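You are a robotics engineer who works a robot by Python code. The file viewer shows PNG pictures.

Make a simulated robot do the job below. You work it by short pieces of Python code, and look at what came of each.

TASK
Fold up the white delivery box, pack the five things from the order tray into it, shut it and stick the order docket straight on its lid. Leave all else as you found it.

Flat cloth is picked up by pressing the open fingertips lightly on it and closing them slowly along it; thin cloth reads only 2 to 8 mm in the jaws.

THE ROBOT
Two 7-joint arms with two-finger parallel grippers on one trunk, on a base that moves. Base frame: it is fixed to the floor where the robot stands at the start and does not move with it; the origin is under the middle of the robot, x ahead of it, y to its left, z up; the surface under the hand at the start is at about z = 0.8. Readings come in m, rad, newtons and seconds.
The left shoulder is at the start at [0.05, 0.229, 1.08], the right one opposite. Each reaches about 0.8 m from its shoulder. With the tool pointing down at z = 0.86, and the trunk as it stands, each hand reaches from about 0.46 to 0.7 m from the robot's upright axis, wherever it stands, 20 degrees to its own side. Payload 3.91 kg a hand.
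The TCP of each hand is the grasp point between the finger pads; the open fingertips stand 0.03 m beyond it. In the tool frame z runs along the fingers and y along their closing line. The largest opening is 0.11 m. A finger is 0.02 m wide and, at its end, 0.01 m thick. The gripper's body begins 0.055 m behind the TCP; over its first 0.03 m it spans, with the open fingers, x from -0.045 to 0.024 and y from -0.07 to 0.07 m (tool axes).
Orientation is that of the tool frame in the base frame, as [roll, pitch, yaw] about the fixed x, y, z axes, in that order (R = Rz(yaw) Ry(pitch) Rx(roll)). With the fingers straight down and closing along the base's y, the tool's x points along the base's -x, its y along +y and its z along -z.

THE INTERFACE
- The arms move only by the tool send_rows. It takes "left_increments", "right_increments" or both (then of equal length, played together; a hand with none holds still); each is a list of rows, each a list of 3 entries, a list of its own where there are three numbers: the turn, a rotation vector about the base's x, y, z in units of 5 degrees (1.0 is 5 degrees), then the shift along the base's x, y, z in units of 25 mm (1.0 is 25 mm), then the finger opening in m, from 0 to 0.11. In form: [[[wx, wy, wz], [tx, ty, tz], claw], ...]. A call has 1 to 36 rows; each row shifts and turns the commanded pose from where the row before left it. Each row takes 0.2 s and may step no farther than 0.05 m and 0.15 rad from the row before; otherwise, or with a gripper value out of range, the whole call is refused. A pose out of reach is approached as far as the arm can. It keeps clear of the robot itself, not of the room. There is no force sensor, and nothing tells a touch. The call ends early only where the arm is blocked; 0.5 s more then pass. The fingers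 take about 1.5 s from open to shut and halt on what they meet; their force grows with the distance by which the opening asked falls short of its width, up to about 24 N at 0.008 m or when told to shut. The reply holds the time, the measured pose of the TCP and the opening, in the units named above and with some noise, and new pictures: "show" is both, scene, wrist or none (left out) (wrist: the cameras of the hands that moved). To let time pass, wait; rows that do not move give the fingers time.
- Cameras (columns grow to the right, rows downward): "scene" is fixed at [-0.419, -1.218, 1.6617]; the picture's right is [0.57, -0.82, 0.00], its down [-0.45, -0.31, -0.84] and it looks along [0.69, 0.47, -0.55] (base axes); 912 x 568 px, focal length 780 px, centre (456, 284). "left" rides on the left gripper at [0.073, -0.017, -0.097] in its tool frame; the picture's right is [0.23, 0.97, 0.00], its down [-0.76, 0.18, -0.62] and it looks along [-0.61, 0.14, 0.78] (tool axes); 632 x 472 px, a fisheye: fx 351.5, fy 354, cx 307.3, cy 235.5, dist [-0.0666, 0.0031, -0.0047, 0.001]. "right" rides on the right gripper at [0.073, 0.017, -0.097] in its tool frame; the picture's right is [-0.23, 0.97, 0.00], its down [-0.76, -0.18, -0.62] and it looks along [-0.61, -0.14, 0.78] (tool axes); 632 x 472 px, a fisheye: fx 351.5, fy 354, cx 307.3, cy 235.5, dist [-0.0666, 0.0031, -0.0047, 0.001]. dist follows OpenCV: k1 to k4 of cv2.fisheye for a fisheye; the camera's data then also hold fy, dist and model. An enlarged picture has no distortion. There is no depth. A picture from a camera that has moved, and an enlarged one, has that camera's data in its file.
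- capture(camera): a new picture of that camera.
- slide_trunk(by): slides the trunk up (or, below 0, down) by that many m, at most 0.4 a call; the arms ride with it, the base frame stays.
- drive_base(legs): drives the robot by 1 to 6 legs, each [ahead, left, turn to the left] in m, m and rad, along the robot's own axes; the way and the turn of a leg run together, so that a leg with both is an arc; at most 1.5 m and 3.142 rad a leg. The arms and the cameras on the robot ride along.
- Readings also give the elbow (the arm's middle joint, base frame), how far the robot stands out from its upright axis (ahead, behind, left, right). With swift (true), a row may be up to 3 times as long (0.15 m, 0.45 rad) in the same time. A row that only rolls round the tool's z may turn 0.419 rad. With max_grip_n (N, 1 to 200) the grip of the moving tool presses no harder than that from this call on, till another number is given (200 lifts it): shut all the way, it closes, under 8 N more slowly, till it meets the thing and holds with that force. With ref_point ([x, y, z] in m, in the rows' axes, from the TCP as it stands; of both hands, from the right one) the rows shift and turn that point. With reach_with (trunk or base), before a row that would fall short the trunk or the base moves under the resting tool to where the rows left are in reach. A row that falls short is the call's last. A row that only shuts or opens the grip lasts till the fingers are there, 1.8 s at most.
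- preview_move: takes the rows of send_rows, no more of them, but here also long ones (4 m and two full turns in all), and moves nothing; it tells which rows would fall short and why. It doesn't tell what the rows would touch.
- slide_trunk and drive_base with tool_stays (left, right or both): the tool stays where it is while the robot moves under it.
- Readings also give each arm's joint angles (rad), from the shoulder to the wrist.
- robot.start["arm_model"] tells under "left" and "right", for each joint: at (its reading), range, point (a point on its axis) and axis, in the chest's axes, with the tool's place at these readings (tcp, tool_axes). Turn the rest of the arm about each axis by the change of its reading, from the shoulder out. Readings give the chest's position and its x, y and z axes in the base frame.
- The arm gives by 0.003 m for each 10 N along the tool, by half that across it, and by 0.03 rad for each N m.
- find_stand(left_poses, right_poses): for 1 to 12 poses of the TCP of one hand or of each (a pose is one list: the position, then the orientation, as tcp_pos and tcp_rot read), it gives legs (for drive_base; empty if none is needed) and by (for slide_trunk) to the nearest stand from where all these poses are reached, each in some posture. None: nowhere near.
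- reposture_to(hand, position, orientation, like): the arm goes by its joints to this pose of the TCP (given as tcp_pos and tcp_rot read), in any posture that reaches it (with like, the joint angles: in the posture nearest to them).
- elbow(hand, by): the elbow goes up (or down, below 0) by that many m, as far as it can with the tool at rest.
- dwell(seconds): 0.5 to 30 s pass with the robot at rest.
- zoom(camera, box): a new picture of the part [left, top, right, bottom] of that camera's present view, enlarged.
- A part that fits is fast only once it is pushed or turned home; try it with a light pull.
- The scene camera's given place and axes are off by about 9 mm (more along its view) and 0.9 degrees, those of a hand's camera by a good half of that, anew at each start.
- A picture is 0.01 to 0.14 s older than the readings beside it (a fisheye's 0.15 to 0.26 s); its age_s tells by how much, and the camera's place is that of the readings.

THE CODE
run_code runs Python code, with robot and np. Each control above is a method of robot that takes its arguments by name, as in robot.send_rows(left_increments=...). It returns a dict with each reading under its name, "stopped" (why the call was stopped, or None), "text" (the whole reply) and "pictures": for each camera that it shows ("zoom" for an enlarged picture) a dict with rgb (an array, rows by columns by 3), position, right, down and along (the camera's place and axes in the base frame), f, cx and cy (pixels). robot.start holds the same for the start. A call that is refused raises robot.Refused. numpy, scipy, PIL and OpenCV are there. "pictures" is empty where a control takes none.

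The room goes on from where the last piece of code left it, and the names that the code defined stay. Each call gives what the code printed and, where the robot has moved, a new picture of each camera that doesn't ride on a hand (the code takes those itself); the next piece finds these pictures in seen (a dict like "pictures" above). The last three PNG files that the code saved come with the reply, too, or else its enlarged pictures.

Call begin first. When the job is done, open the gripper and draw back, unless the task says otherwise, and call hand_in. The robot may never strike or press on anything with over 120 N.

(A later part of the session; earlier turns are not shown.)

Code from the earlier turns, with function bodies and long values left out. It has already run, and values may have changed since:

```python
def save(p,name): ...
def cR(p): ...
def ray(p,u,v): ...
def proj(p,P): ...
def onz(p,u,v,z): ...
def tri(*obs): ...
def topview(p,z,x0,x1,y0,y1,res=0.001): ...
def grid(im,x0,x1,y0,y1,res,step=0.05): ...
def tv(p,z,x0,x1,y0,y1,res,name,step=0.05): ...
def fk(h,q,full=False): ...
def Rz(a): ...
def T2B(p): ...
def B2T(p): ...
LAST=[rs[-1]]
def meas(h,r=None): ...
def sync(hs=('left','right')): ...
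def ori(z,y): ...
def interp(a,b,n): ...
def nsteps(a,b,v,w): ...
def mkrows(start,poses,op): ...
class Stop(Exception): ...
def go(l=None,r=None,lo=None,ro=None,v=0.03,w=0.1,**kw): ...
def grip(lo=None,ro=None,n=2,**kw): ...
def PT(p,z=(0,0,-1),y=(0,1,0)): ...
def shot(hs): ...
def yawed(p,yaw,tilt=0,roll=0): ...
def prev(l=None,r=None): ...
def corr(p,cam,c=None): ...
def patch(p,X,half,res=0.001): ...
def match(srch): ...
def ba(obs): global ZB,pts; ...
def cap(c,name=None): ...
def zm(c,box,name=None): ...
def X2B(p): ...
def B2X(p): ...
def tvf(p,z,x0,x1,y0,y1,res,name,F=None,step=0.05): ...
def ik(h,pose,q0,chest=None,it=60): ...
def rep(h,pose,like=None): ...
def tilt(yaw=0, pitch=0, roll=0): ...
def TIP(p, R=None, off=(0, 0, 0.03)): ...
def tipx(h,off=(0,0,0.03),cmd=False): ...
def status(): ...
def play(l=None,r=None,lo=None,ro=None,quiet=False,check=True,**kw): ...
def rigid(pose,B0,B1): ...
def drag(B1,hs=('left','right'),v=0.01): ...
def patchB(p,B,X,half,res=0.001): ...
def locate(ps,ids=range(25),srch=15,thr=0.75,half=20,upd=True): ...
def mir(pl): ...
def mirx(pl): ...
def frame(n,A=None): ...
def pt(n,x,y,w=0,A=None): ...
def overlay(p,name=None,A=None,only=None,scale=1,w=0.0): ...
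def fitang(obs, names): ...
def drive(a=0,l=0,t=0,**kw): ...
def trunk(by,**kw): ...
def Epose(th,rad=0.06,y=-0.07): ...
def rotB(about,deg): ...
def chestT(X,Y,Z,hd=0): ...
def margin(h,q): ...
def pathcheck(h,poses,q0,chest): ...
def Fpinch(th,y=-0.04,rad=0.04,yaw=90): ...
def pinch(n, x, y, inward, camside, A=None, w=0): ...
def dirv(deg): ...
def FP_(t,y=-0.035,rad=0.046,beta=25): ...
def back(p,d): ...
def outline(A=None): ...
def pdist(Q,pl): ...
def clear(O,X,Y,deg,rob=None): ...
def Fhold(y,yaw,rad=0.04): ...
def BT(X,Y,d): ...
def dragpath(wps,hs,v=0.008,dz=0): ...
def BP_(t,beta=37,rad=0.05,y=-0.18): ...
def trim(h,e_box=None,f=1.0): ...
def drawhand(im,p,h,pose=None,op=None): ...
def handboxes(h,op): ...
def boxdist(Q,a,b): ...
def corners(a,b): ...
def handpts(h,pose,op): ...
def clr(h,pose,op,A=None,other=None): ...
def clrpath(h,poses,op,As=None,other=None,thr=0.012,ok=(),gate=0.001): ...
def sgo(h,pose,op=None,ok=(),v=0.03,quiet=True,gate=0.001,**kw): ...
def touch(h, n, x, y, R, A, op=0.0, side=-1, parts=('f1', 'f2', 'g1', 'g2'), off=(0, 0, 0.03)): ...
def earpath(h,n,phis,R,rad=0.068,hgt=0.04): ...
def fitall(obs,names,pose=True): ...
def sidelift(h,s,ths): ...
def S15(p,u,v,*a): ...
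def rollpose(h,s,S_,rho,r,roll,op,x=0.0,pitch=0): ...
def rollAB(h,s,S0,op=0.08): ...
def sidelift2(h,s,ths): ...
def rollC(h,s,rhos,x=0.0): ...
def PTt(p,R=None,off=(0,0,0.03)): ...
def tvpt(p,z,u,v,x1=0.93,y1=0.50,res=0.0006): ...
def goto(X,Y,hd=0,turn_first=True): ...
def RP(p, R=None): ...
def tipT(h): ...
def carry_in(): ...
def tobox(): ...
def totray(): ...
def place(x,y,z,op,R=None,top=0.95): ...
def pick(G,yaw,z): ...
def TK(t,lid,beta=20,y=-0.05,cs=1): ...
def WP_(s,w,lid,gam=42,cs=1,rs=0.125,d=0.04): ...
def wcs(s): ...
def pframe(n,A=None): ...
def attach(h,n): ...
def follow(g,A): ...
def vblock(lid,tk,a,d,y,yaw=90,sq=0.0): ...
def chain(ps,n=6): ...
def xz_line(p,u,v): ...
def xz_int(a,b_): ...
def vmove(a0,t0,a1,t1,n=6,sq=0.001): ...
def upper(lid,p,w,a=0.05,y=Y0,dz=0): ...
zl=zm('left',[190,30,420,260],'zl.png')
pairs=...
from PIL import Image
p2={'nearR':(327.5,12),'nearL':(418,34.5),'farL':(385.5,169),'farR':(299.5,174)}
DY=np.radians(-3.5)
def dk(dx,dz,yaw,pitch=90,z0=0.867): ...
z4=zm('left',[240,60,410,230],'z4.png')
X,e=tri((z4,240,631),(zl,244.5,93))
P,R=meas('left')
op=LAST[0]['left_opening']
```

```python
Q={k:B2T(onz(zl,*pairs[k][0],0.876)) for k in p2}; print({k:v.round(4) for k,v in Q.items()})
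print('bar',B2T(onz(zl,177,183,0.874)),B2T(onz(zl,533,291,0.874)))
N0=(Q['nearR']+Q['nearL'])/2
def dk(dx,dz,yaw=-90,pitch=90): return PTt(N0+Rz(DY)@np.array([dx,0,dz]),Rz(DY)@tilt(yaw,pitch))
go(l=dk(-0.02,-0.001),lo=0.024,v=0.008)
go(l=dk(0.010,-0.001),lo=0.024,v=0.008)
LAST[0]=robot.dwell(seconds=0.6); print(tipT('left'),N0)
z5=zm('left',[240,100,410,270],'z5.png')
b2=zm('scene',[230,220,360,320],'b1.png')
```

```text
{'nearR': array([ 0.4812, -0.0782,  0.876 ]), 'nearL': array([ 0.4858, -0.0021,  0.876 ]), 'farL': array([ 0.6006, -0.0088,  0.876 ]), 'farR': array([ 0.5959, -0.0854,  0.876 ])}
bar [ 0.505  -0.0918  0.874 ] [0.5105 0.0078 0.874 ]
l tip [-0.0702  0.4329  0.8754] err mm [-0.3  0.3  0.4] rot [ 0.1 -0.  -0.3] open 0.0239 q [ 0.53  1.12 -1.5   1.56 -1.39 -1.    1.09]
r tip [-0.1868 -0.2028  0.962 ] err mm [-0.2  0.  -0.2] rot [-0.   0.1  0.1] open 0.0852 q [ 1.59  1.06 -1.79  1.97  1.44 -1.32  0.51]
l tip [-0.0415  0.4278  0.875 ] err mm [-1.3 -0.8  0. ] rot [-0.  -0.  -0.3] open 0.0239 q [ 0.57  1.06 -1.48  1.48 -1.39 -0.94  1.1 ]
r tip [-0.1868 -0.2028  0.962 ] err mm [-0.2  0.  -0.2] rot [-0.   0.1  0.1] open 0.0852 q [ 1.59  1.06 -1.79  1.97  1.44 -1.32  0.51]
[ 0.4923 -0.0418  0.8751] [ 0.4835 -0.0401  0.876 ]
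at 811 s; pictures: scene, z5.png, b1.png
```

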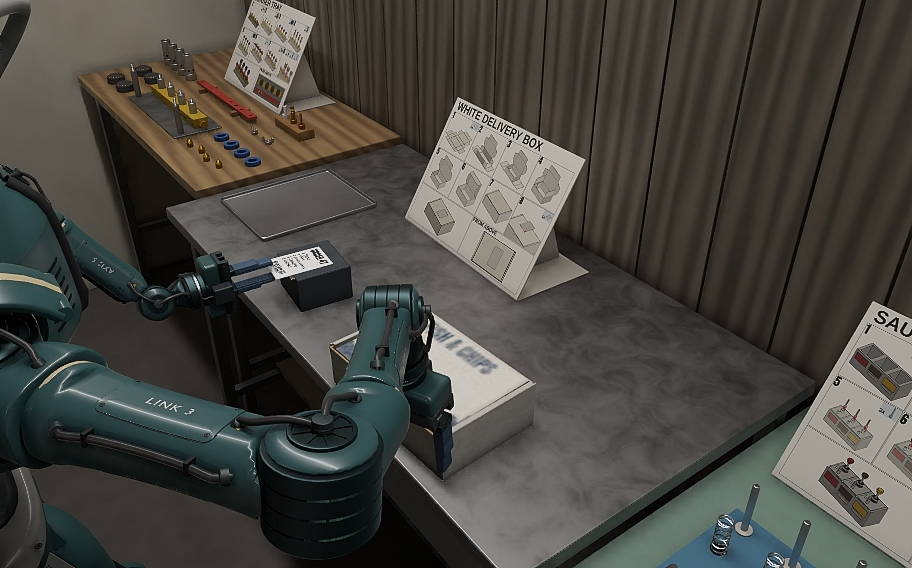

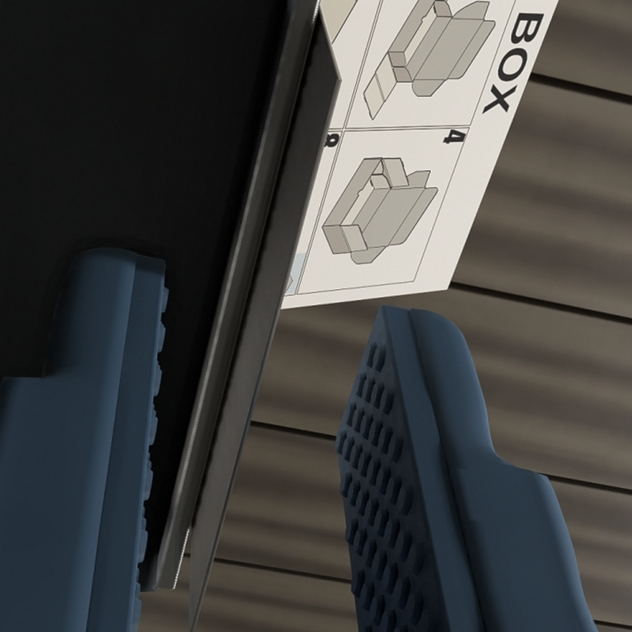

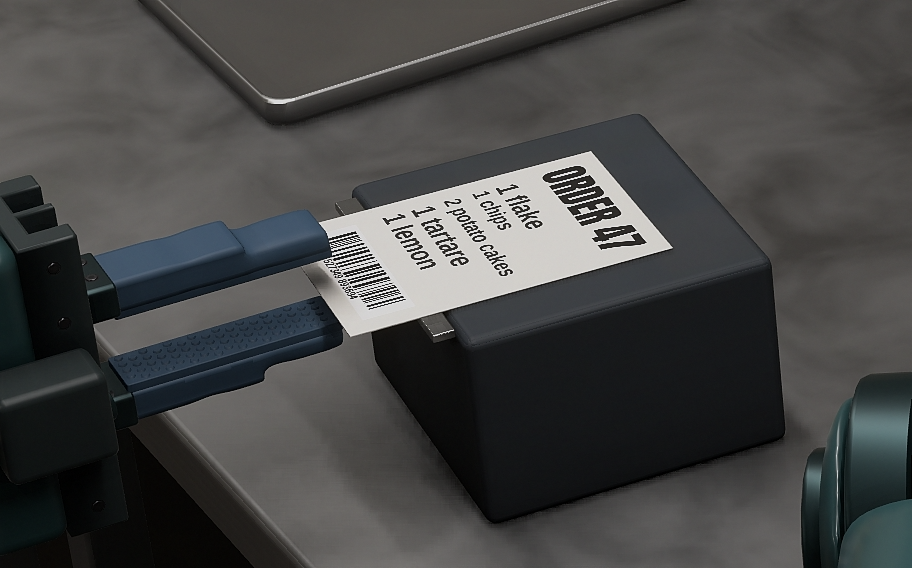

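```python
X,e=tri((z5,340,80),(zl,536,191)); print('nearL',B2T(X).round(4),e)
go(l=dk(0.0195,0.0),lo=0.012,v=0.004)
LAST[0]=robot.dwell(seconds=0.6); print(tipT('left'))
z5=zm('left',[240,100,410,270],'z5.png')
```

```text
nearL [ 0.4856 -0.0027  0.8768] [0.0004, 0.0004]
l tip [-0.0306  0.4278  0.8767] err mm [0.2 0.4 0.7] rot [ 0.1 -0.1 -0.3] open 0.0117 q [ 0.58  1.05 -1.47  1.46 -1.39 -0.92  1.11]
r tip [-0.1867 -0.2028  0.962 ] err mm [-0.1  0.1 -0.2] rot [-0.   0.1  0.1] open 0.0852 q [ 1.59  1.06 -1.79  1.97  1.44 -1.32  0.51]
[ 0.5029 -0.0414  0.8768]
at 812 s; pictures: scene, z5.png
```

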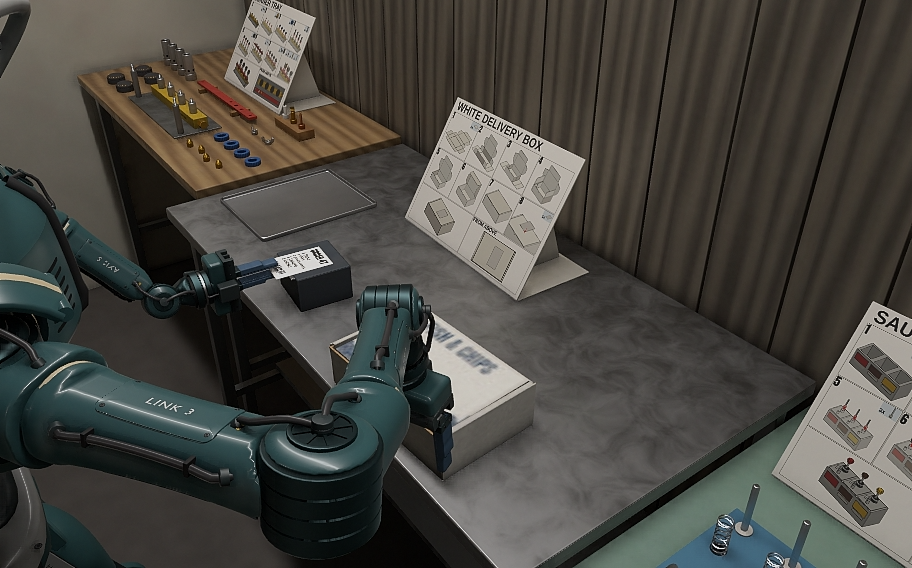

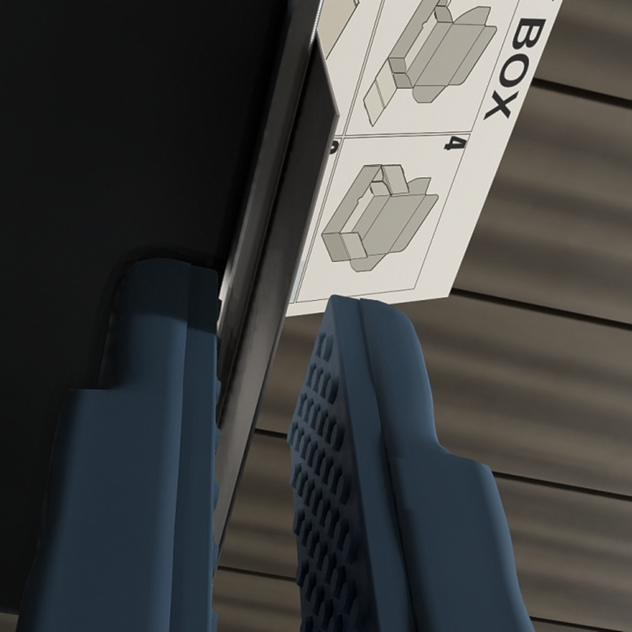

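```python
grip(lo=0.0,n=5)
print(LAST[0]['left_opening'],tipT('left'))
G0=meas('left'); DKt={k:G0[1].T@(T2B(v)-G0[0]) for k,v in Q.items()}; print({k:v.round(4) for k,v in DKt.items()})
b2=zm('scene',[230,220,360,320],'b0.png')
go(l=dk(0.0185,0.008),v=0.002)
LAST[0]=robot.dwell(seconds=0.6); print(LAST[0]['left_opening'],tipT('left'))
z5=zm('left',[220,40,440,260],'z5.png')
b2=zm('scene',[230,220,360,320],'b1.png')
```

```text
l tip [-0.0308  0.4275  0.8768] err mm [-0.   0.2  0.8] rot [ 0.   0.  -0.3] open 0.0 q [ 0.58  1.05 -1.47  1.46 -1.39 -0.92  1.11]
r tip [-0.1868 -0.2028  0.962 ] err mm [-0.2  0.  -0.2] rot [-0.   0.1  0.1] open 0.0852 q [ 1.59  1.06 -1.79  1.97  1.44 -1.32  0.51]
0.0 [ 0.5029 -0.0413  0.8768]
{'nearR': array([-0.0382, -0.0008,  0.0108]), 'nearL': array([ 0.038 , -0.0008,  0.0103]), 'farL': array([ 0.0389, -0.0008,  0.1253]), 'farR': array([-0.0377, -0.0008,  0.1258])}
l tip [-0.0325  0.4285  0.8839] err mm [-0.8  1.  -0.1] rot [ 0.   0.  -0.3] open 0.0 q [ 0.58  1.07 -1.46  1.49 -1.37 -0.91  1.09]
r tip [-0.1868 -0.2028  0.962 ] err mm [-0.2  0.  -0.2] rot [-0.   0.1  0.1] open 0.0852 q [ 1.59  1.06 -1.79  1.97  1.44 -1.32  0.51]
0.0 [ 0.5012 -0.0405  0.8838]
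at 815 s; pictures: scene, b0.png, z5.png, b1.png
```

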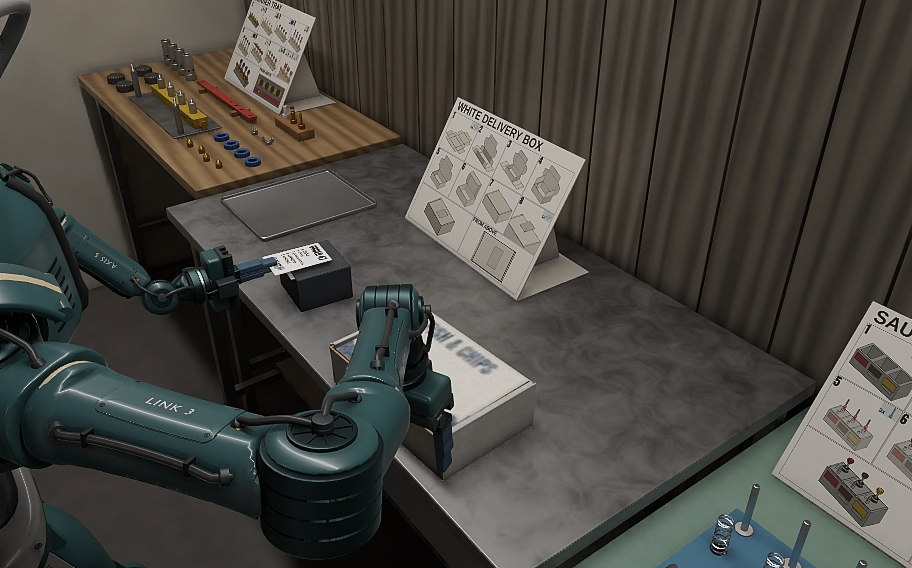

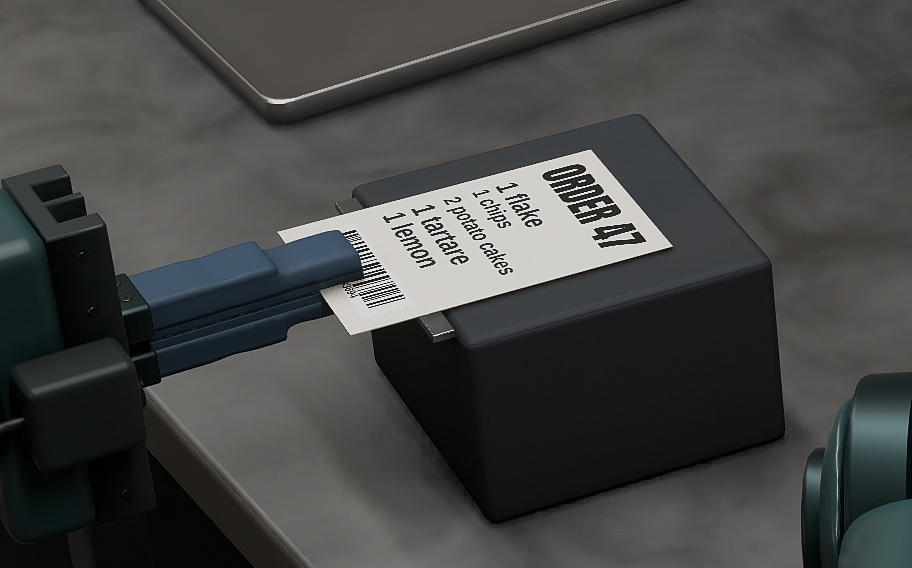

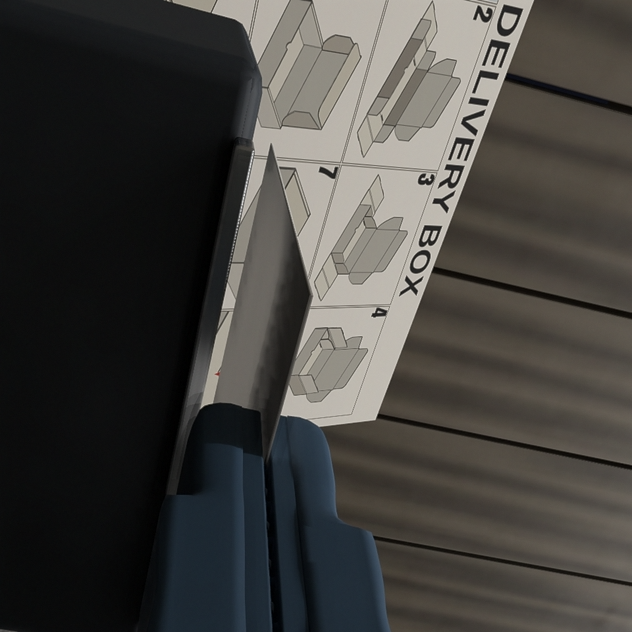

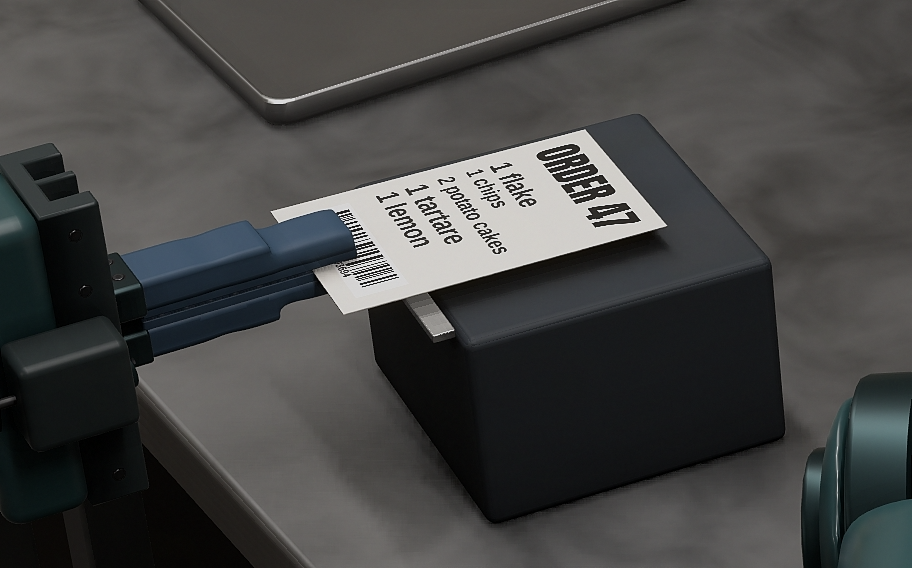

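```python
go(l=dk(0.01,0.06),v=0.012,quiet=True)
sgo('right',TIP((-0.06,-0.24,0.99),tilt(60,20)),0.085)
sgo('right',TIP((0.0,-0.10,0.99),tilt(90,15)),0.11)
sgo('left',TIP((-0.04,0.2,0.94),tilt(-90,86)),0.0,v=0.02)
sgo('left',TIP((-0.04,-0.02,0.925),tilt(-90,82)),0.0,v=0.02)
LAST[0]=robot.dwell(seconds=0.6); status()
def dkpts():
    P,R=meas('left'); return {k:P+R@v for k,v in DKt.items()}
def ovd(p,name,scale=1.5,pts=None):
    overlay(p,name,scale=scale,only=['lid','F','TL','TR','SR'])
    from PIL import ImageDraw
    im=Image.open(name).convert('RGB'); dr=ImageDraw.Draw(im)
    for k,v in (pts or dkpts()).items():
        u=proj(p,v)[0]*scale; dr.ellipse([u[0]-3,u[1]-3,u[0]+3,u[1]+3],outline=(0,255,0))
    im.save(name)
r1=cap('right'); ovd(r1,'r.png')
b=zm('scene',[300,290,560,490]); ovd(b,'b.png')
print({k:B2X(v).round(4) for k,v in dkpts().items()})
```

```text
l tip [-0.0402 -0.021   0.9279] err mm [-0.2 -0.9  2.8] rot [-0.2 -0.1 -0.1] open 0.0 q [ 0.7  -0.07 -1.42  1.22 -0.77 -1.33  0.1 ]
r tip [ 0.0008 -0.0997  0.9877] err mm [ 0.7  0.3 -2.3] rot [-0.1 -0.   0.1] open 0.1099 q [ 1.58  0.48 -1.73  1.28  1.44 -1.23 -0.8 ]
{'nearR': array([-0.0594, -0.0592,  0.9298]), 'nearL': array([-0.0597,  0.0171,  0.9297]), 'farL': array([0.0542, 0.0177, 0.9139]), 'farR': array([ 0.0544, -0.059 ,  0.914 ])}
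at 827 s; pictures: scene, r.png, b.png
```

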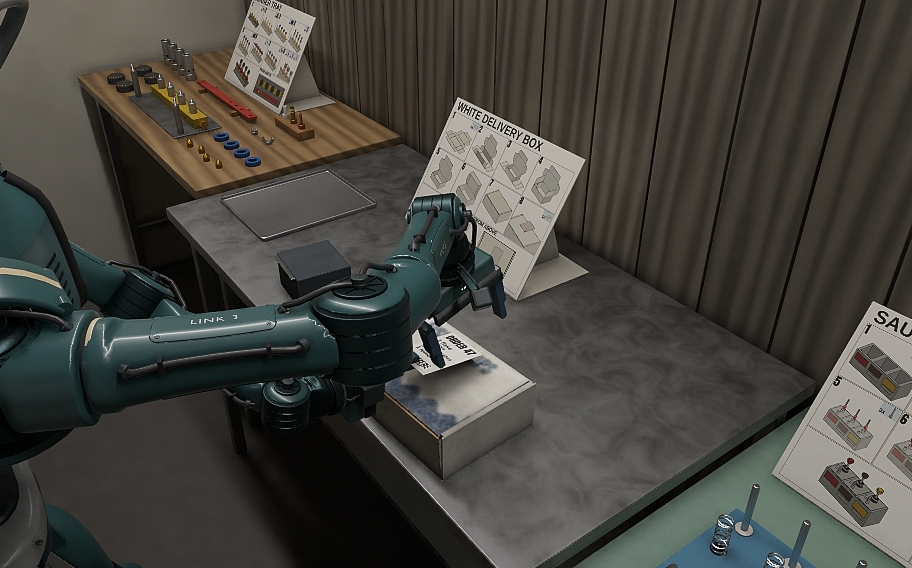

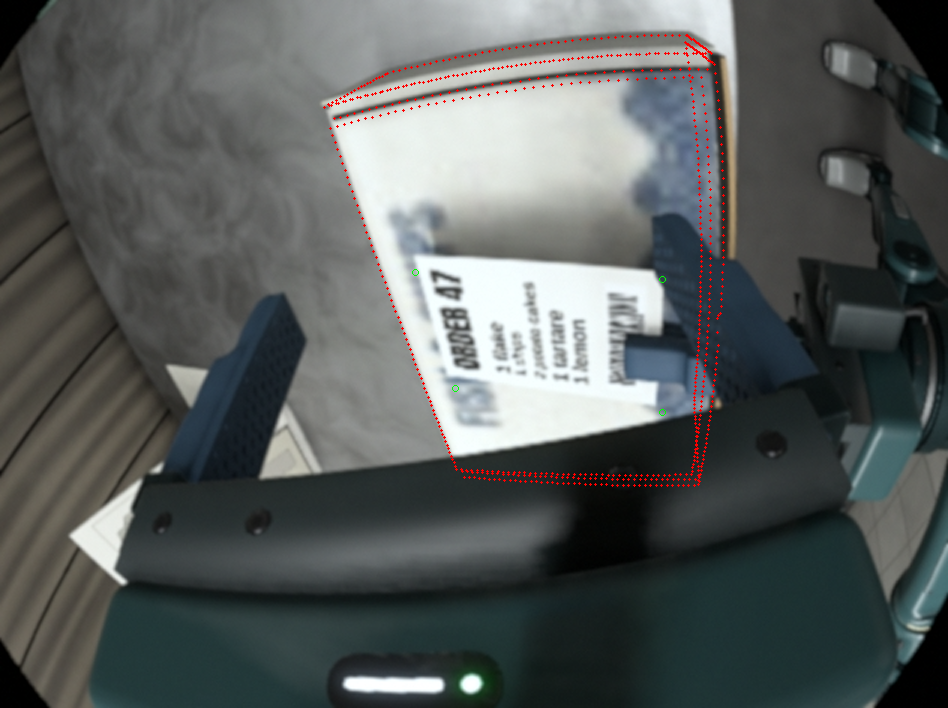

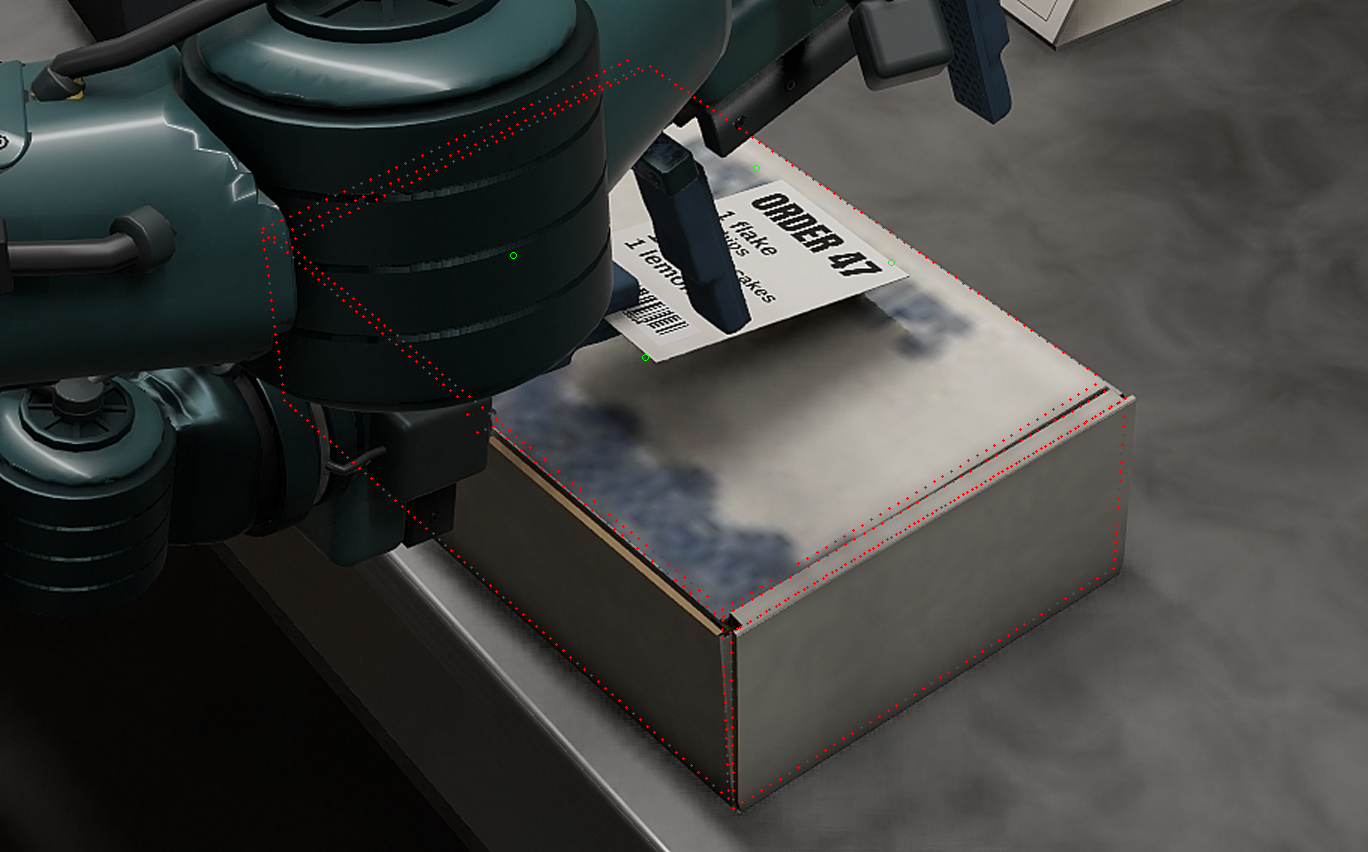

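```python
zr=zm('right',[200,10,500,310],'zr.png')
l1=cap('left'); ovd(l1,'l.png')
for k,a,b_ in [('farR',(416,254),(909,276)),('farL',(451,378),(783,179))]:
    X,e=tri((r1,a[0]/1.5,a[1]/1.5),(b,b_[0]/1.5,b_[1]/1.5)); print(k,B2X(X).round(4),e)
for k,a,z_ in [('farR',(909,276),0.914),('farL',(783,179),0.914),('nearR',(657,362),0.93)]: print('scene',k,B2X(onz(b,a[0]/1.5,a[1]/1.5,z_)).round(4))
for k,a in [('boxFR',(735,634)),('boxBR',(1135,398))]: print('scene',k,B2X(onz(b,a[0]/1.5,a[1]/1.5,0.885)).round(4))
```

```text
farR [ 0.0524 -0.0692  0.9142] [0.0011, 0.0011]
farL [0.0508 0.0002 0.9215] [0.0018, 0.0018]
scene farR [ 0.0538 -0.0692  0.914 ]
scene farL [0.0574 0.0058 0.914 ]
scene nearR [-0.058  -0.0637  0.93  ]
scene boxFR [-0.0923 -0.1465  0.885 ]
scene boxBR [ 0.0933 -0.1473  0.885 ]
at 827 s; pictures: zr.png, l.png
```

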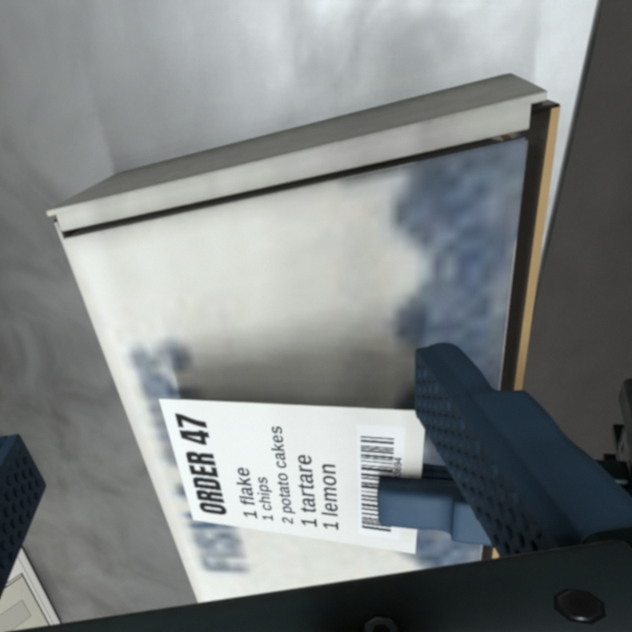

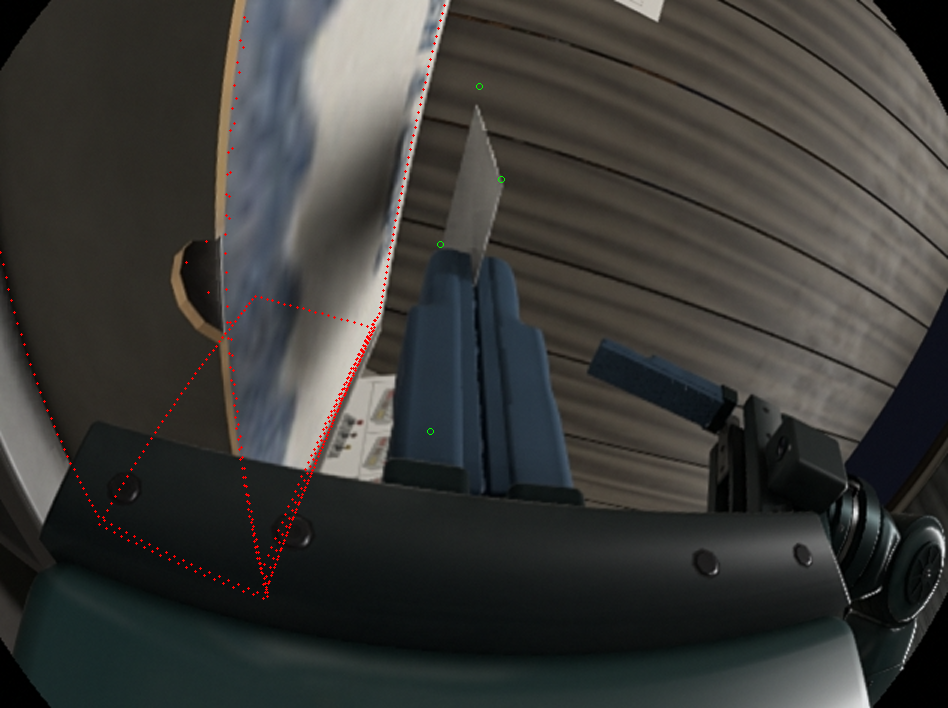

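```python
z6=zm('left',[220,40,440,260],'z6.png')
P,R=meas('left')
def onplane(p,u,v,P,R,y0=0.0):
    o,d=ray(p,u,v); o=R.T@(o-P); d=R.T@d; return o+d*(y0-o[1])/d[1]
for k,a in [('farR',(159.5,399)),('farL',(191,521)),('nearL',(417,553)),('edgeR',(414,409))]: print('right',k,onplane(zr,*a,P,R).round(4))
for k,a in [('farR',(909,276)),('farL',(783,179)),('nearR',(657,362))]: print('scene',k,onplane(b,a[0]/1.5,a[1]/1.5,P,R).round(4))
for k,a in [('wallBR',(47,212)),('wallFR',(546,91)),('lidBR',(65,237)),('lidFR',(526,138)),('lidB',(197,602)),('lidF',(502,385))]: print(k,B2X(onz(zr,*a,0.885)).round(4))
```

```text
right farR [-0.0469  0.      0.1228]
right farL [0.0295 0.     0.1285]
right nearL [0.0327 0.     0.013 ]
right edgeR [-0.0429  0.      0.0145]
scene farR [-0.049   0.      0.1241]
scene farL [0.0268 0.     0.1283]
scene nearR [-0.0433  0.      0.0117]
wallBR [ 0.0915 -0.146   0.885 ]
wallFR [-0.0939 -0.1466  0.885 ]
lidBR [ 0.0874 -0.1351  0.885 ]
lidFR [-0.0898 -0.1351  0.885 ]
lidB [0.0913 0.1163 0.885 ]
lidF [-0.0909 -0.0452  0.885 ]
at 827 s; pictures: z6.png
```

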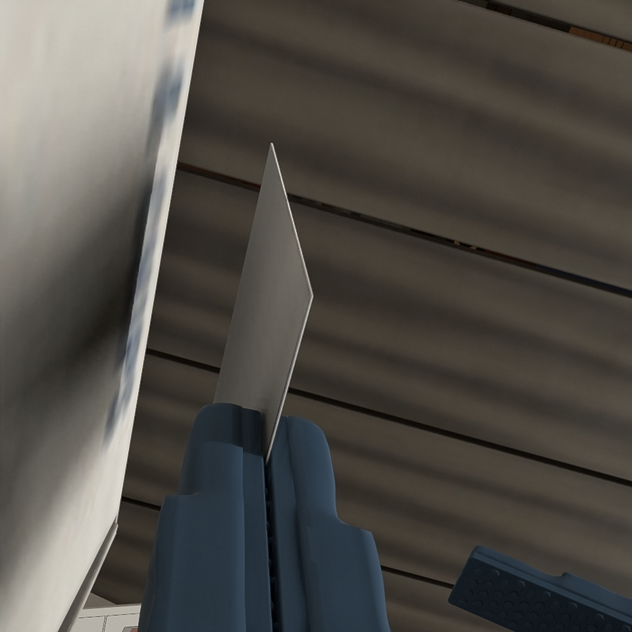

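```python
a_=np.radians(-2.7); ez=np.array([np.sin(a_),0,np.cos(a_)]); ex=np.array([np.cos(a_),0,-np.sin(a_)]); DC=np.array([-0.0065,0,0.0695])
DKt={'nearR':DC-0.0575*ez-0.038*ex,'nearL':DC-0.0575*ez+0.038*ex,'farL':DC+0.0575*ez+0.038*ex,'farR':DC+0.0575*ez-0.038*ex}
Rd=np.c_[ex,[0,1,0],ez]
def lay(dz,phi=8.5,x=0.0555,y=-0.02,yaw=0):
    return TIP((x,y,0.8855+dz),Rz(np.radians(yaw))@tilt(-90,90-phi)@Rd.T,off=DC+0.0575*ez)
sgo('left',lay(0.012),0.0,v=0.006)
LAST[0]=robot.dwell(seconds=0.8); status()
print({k:B2X(v).round(4) for k,v in dkpts().items()})
zr=zm('right',[200,10,500,310]); ovd(zr,'zr.png',scale=1.5)
b=zm('scene',[370,310,550,450]); ovd(b,'b.png')
```

```text
l tip [-0.0425 -0.0164  0.9133] err mm [-1.8 -0.8  1.4] rot [-0.2 -0.1 -0.3] open 0.0 q [ 0.68 -0.09 -1.42  1.16 -0.79 -1.35  0.13]
r tip [ 0.0008 -0.0997  0.9877] err mm [ 0.7  0.3 -2.3] rot [-0.1 -0.   0.1] open 0.1099 q [ 1.58  0.48 -1.73  1.28  1.44 -1.23 -0.8 ]
{'nearR': array([-0.0603, -0.0589,  0.9161]), 'nearL': array([-0.0598,  0.0171,  0.9158]), 'farL': array([0.0539, 0.0164, 0.8989]), 'farR': array([ 0.0535, -0.0596,  0.8992])}
at 829 s; pictures: scene, zr.png, b.png
```

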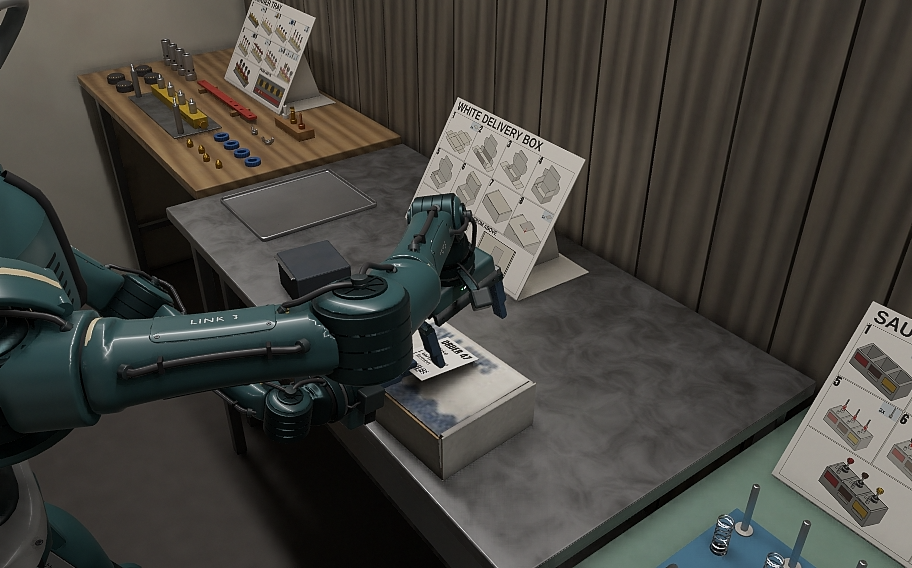

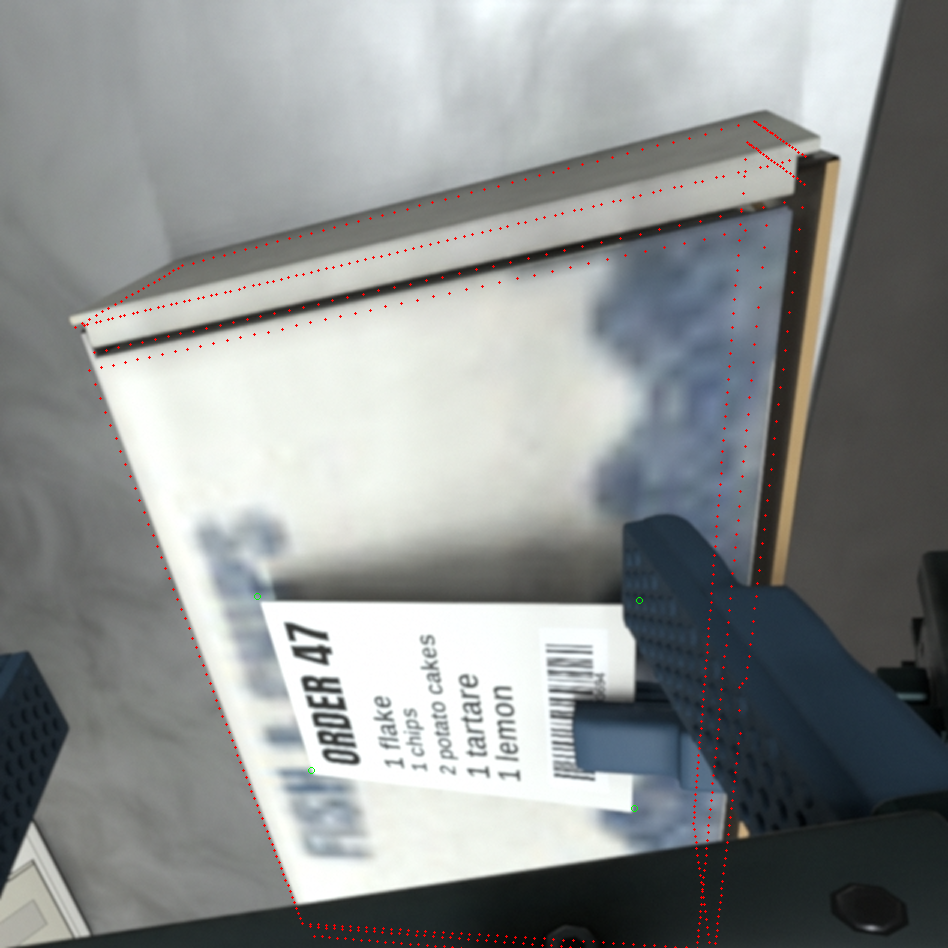

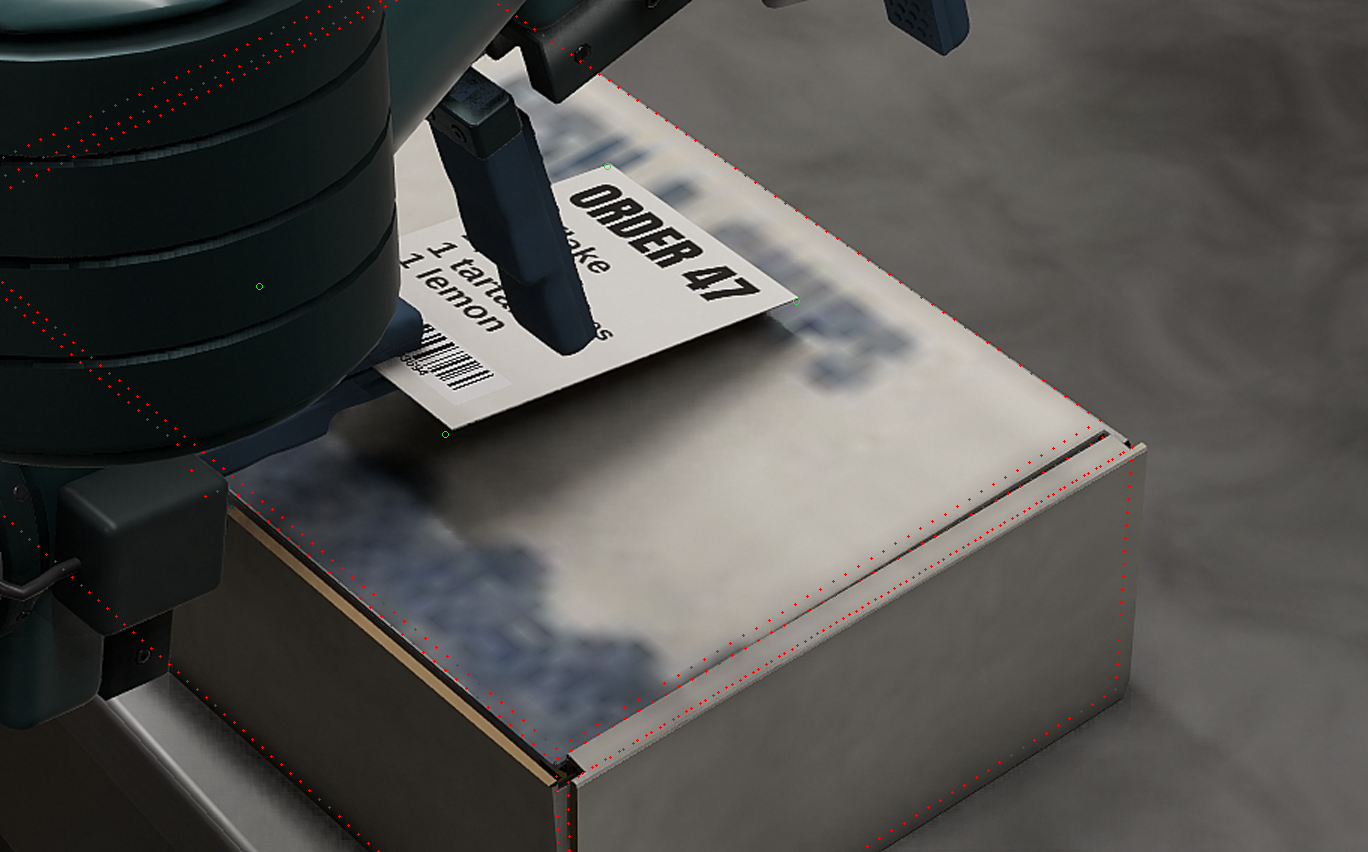

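```python
def rp(z,x=0.058,y=-0.021,p=12): return TIP((x,y,z),tilt(0,p))
sgo('right',TIP((0.05,-0.08,0.985),tilt(45,14)),0.04)
sgo('right',rp(0.96),0.035)
sgo('right',rp(0.92),0.035,v=0.015)
sgo('left',lay(0.002,yaw=0.3,x=0.0565,y=-0.0195),0.0,v=0.003)
LAST[0]=robot.dwell(seconds=0.8); status()
print({k:B2X(v).round(4) for k,v in dkpts().items()})
z6=zm('left',[220,20,440,240],'z6.png')
r1=cap('right','r.png')
```

```text
l tip [-0.0411 -0.0147  0.9012] err mm [-1.4  0.8 -0.7] rot [-0.3 -0.1 -0.1] open 0.0 q [ 0.68 -0.11 -1.42  1.13 -0.8  -1.34  0.14]
r tip [ 0.0578 -0.0189  0.9178] err mm [-0.2  2.2 -2.2] rot [-0.3 -0.   0.1] open 0.0357 q [ 1.4  -0.01 -1.61  0.51  1.41 -1.22  0.49]
{'nearR': array([-0.0585, -0.0574,  0.904 ]), 'nearL': array([-0.0588,  0.0186,  0.9037]), 'farL': array([0.055 , 0.0191, 0.8869]), 'farR': array([ 0.0553, -0.0569,  0.8873])}
at 836 s; pictures: scene, z6.png, r.png
```

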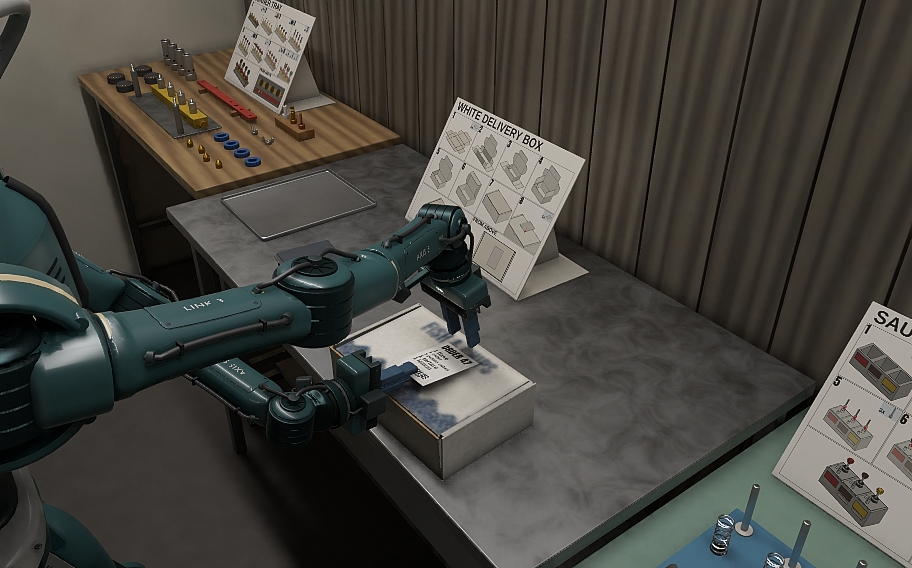

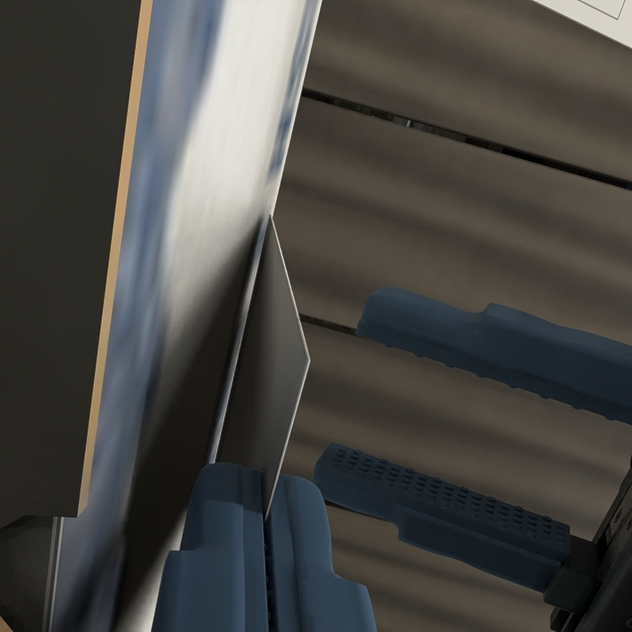

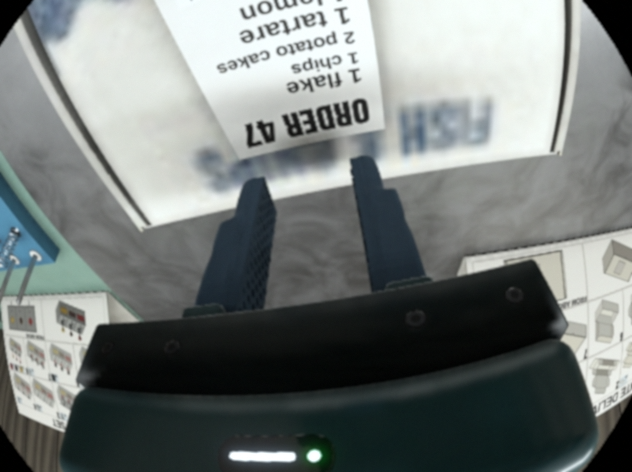

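```python
sgo('right',rp(0.90,x=0.055,y=-0.022,p=20),0.035,v=0.008)
sgo('left',lay(0.0,yaw=0.3,x=0.0565,y=-0.0205),0.0,v=0.002)
LAST[0]=robot.dwell(seconds=0.8); status()
print({k:B2X(v).round(4) for k,v in dkpts().items()})
z6=zm('left',[240,60,400,220],'z6.png')
b=zm('scene',[390,320,510,410],'b.png')
```

```text
left clear: g-F 5@0, g-lid 5@0, f-lid 6@0
l tip [-0.0393 -0.0175  0.8992] err mm [ 0.4 -1.  -0.8] rot [-0.4 -0.3 -0.1] open 0.0 q [ 0.68 -0.12 -1.42  1.1  -0.8  -1.33  0.16]
r tip [ 0.0567 -0.0202  0.8975] err mm [ 1.6  1.9 -2.5] rot [-0.2 -0.2 -0. ] open 0.0357 q [ 1.39  0.12 -1.73  0.81  1.32 -1.04  0.73]
{'nearR': array([-0.0566, -0.0602,  0.9021]), 'nearL': array([-0.057 ,  0.0158,  0.9015]), 'farL': array([0.0568, 0.0162, 0.885 ]), 'farR': array([ 0.0572, -0.0598,  0.8856])}
at 838 s; pictures: scene, z6.png, b.png
```

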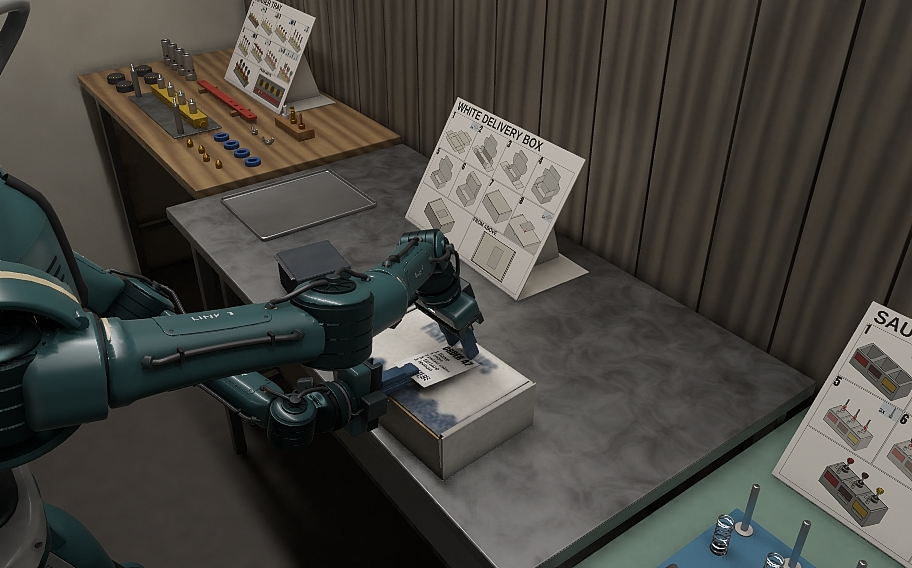

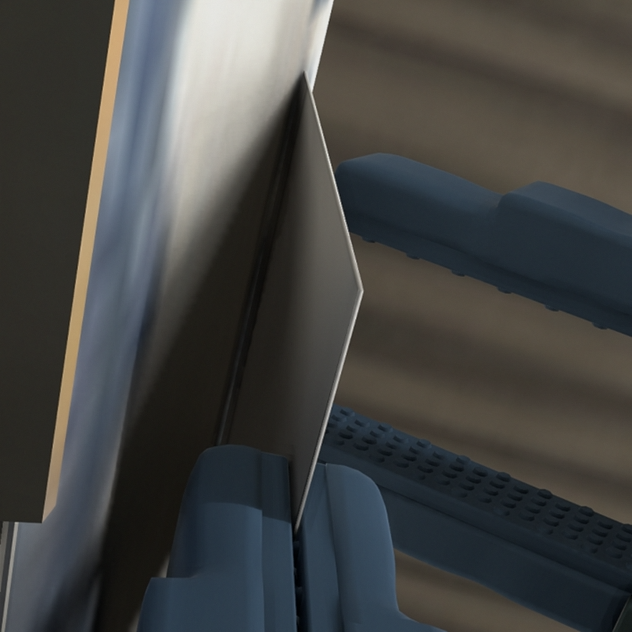

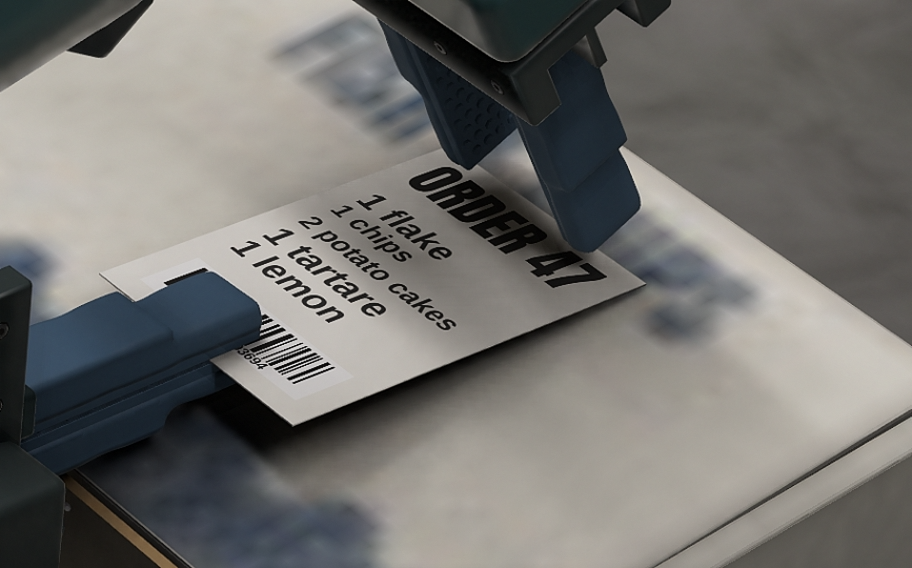

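```python
for z_ in (0.893,0.8895,0.8875):
    go(r=rp(z_,x=0.0545,y=-0.022,p=20),v=0.002,quiet=True); LAST[0]=robot.dwell(seconds=0.5); print(z_,tipx('right'),tipx('left'))
z6=zm('left',[240,60,400,220],'z6.png')
b=zm('scene',[390,320,510,410],'b.png')
```

```text
0.893 [ 0.055  -0.0223  0.8911] [-0.0394 -0.0175  0.8993]
0.8895 [ 0.0549 -0.0224  0.8908] [-0.0394 -0.0175  0.8993]
0.8875 [ 0.0557 -0.0219  0.8894] [-0.0394 -0.0174  0.8993]
at 842 s; pictures: scene, z6.png, b.png
```

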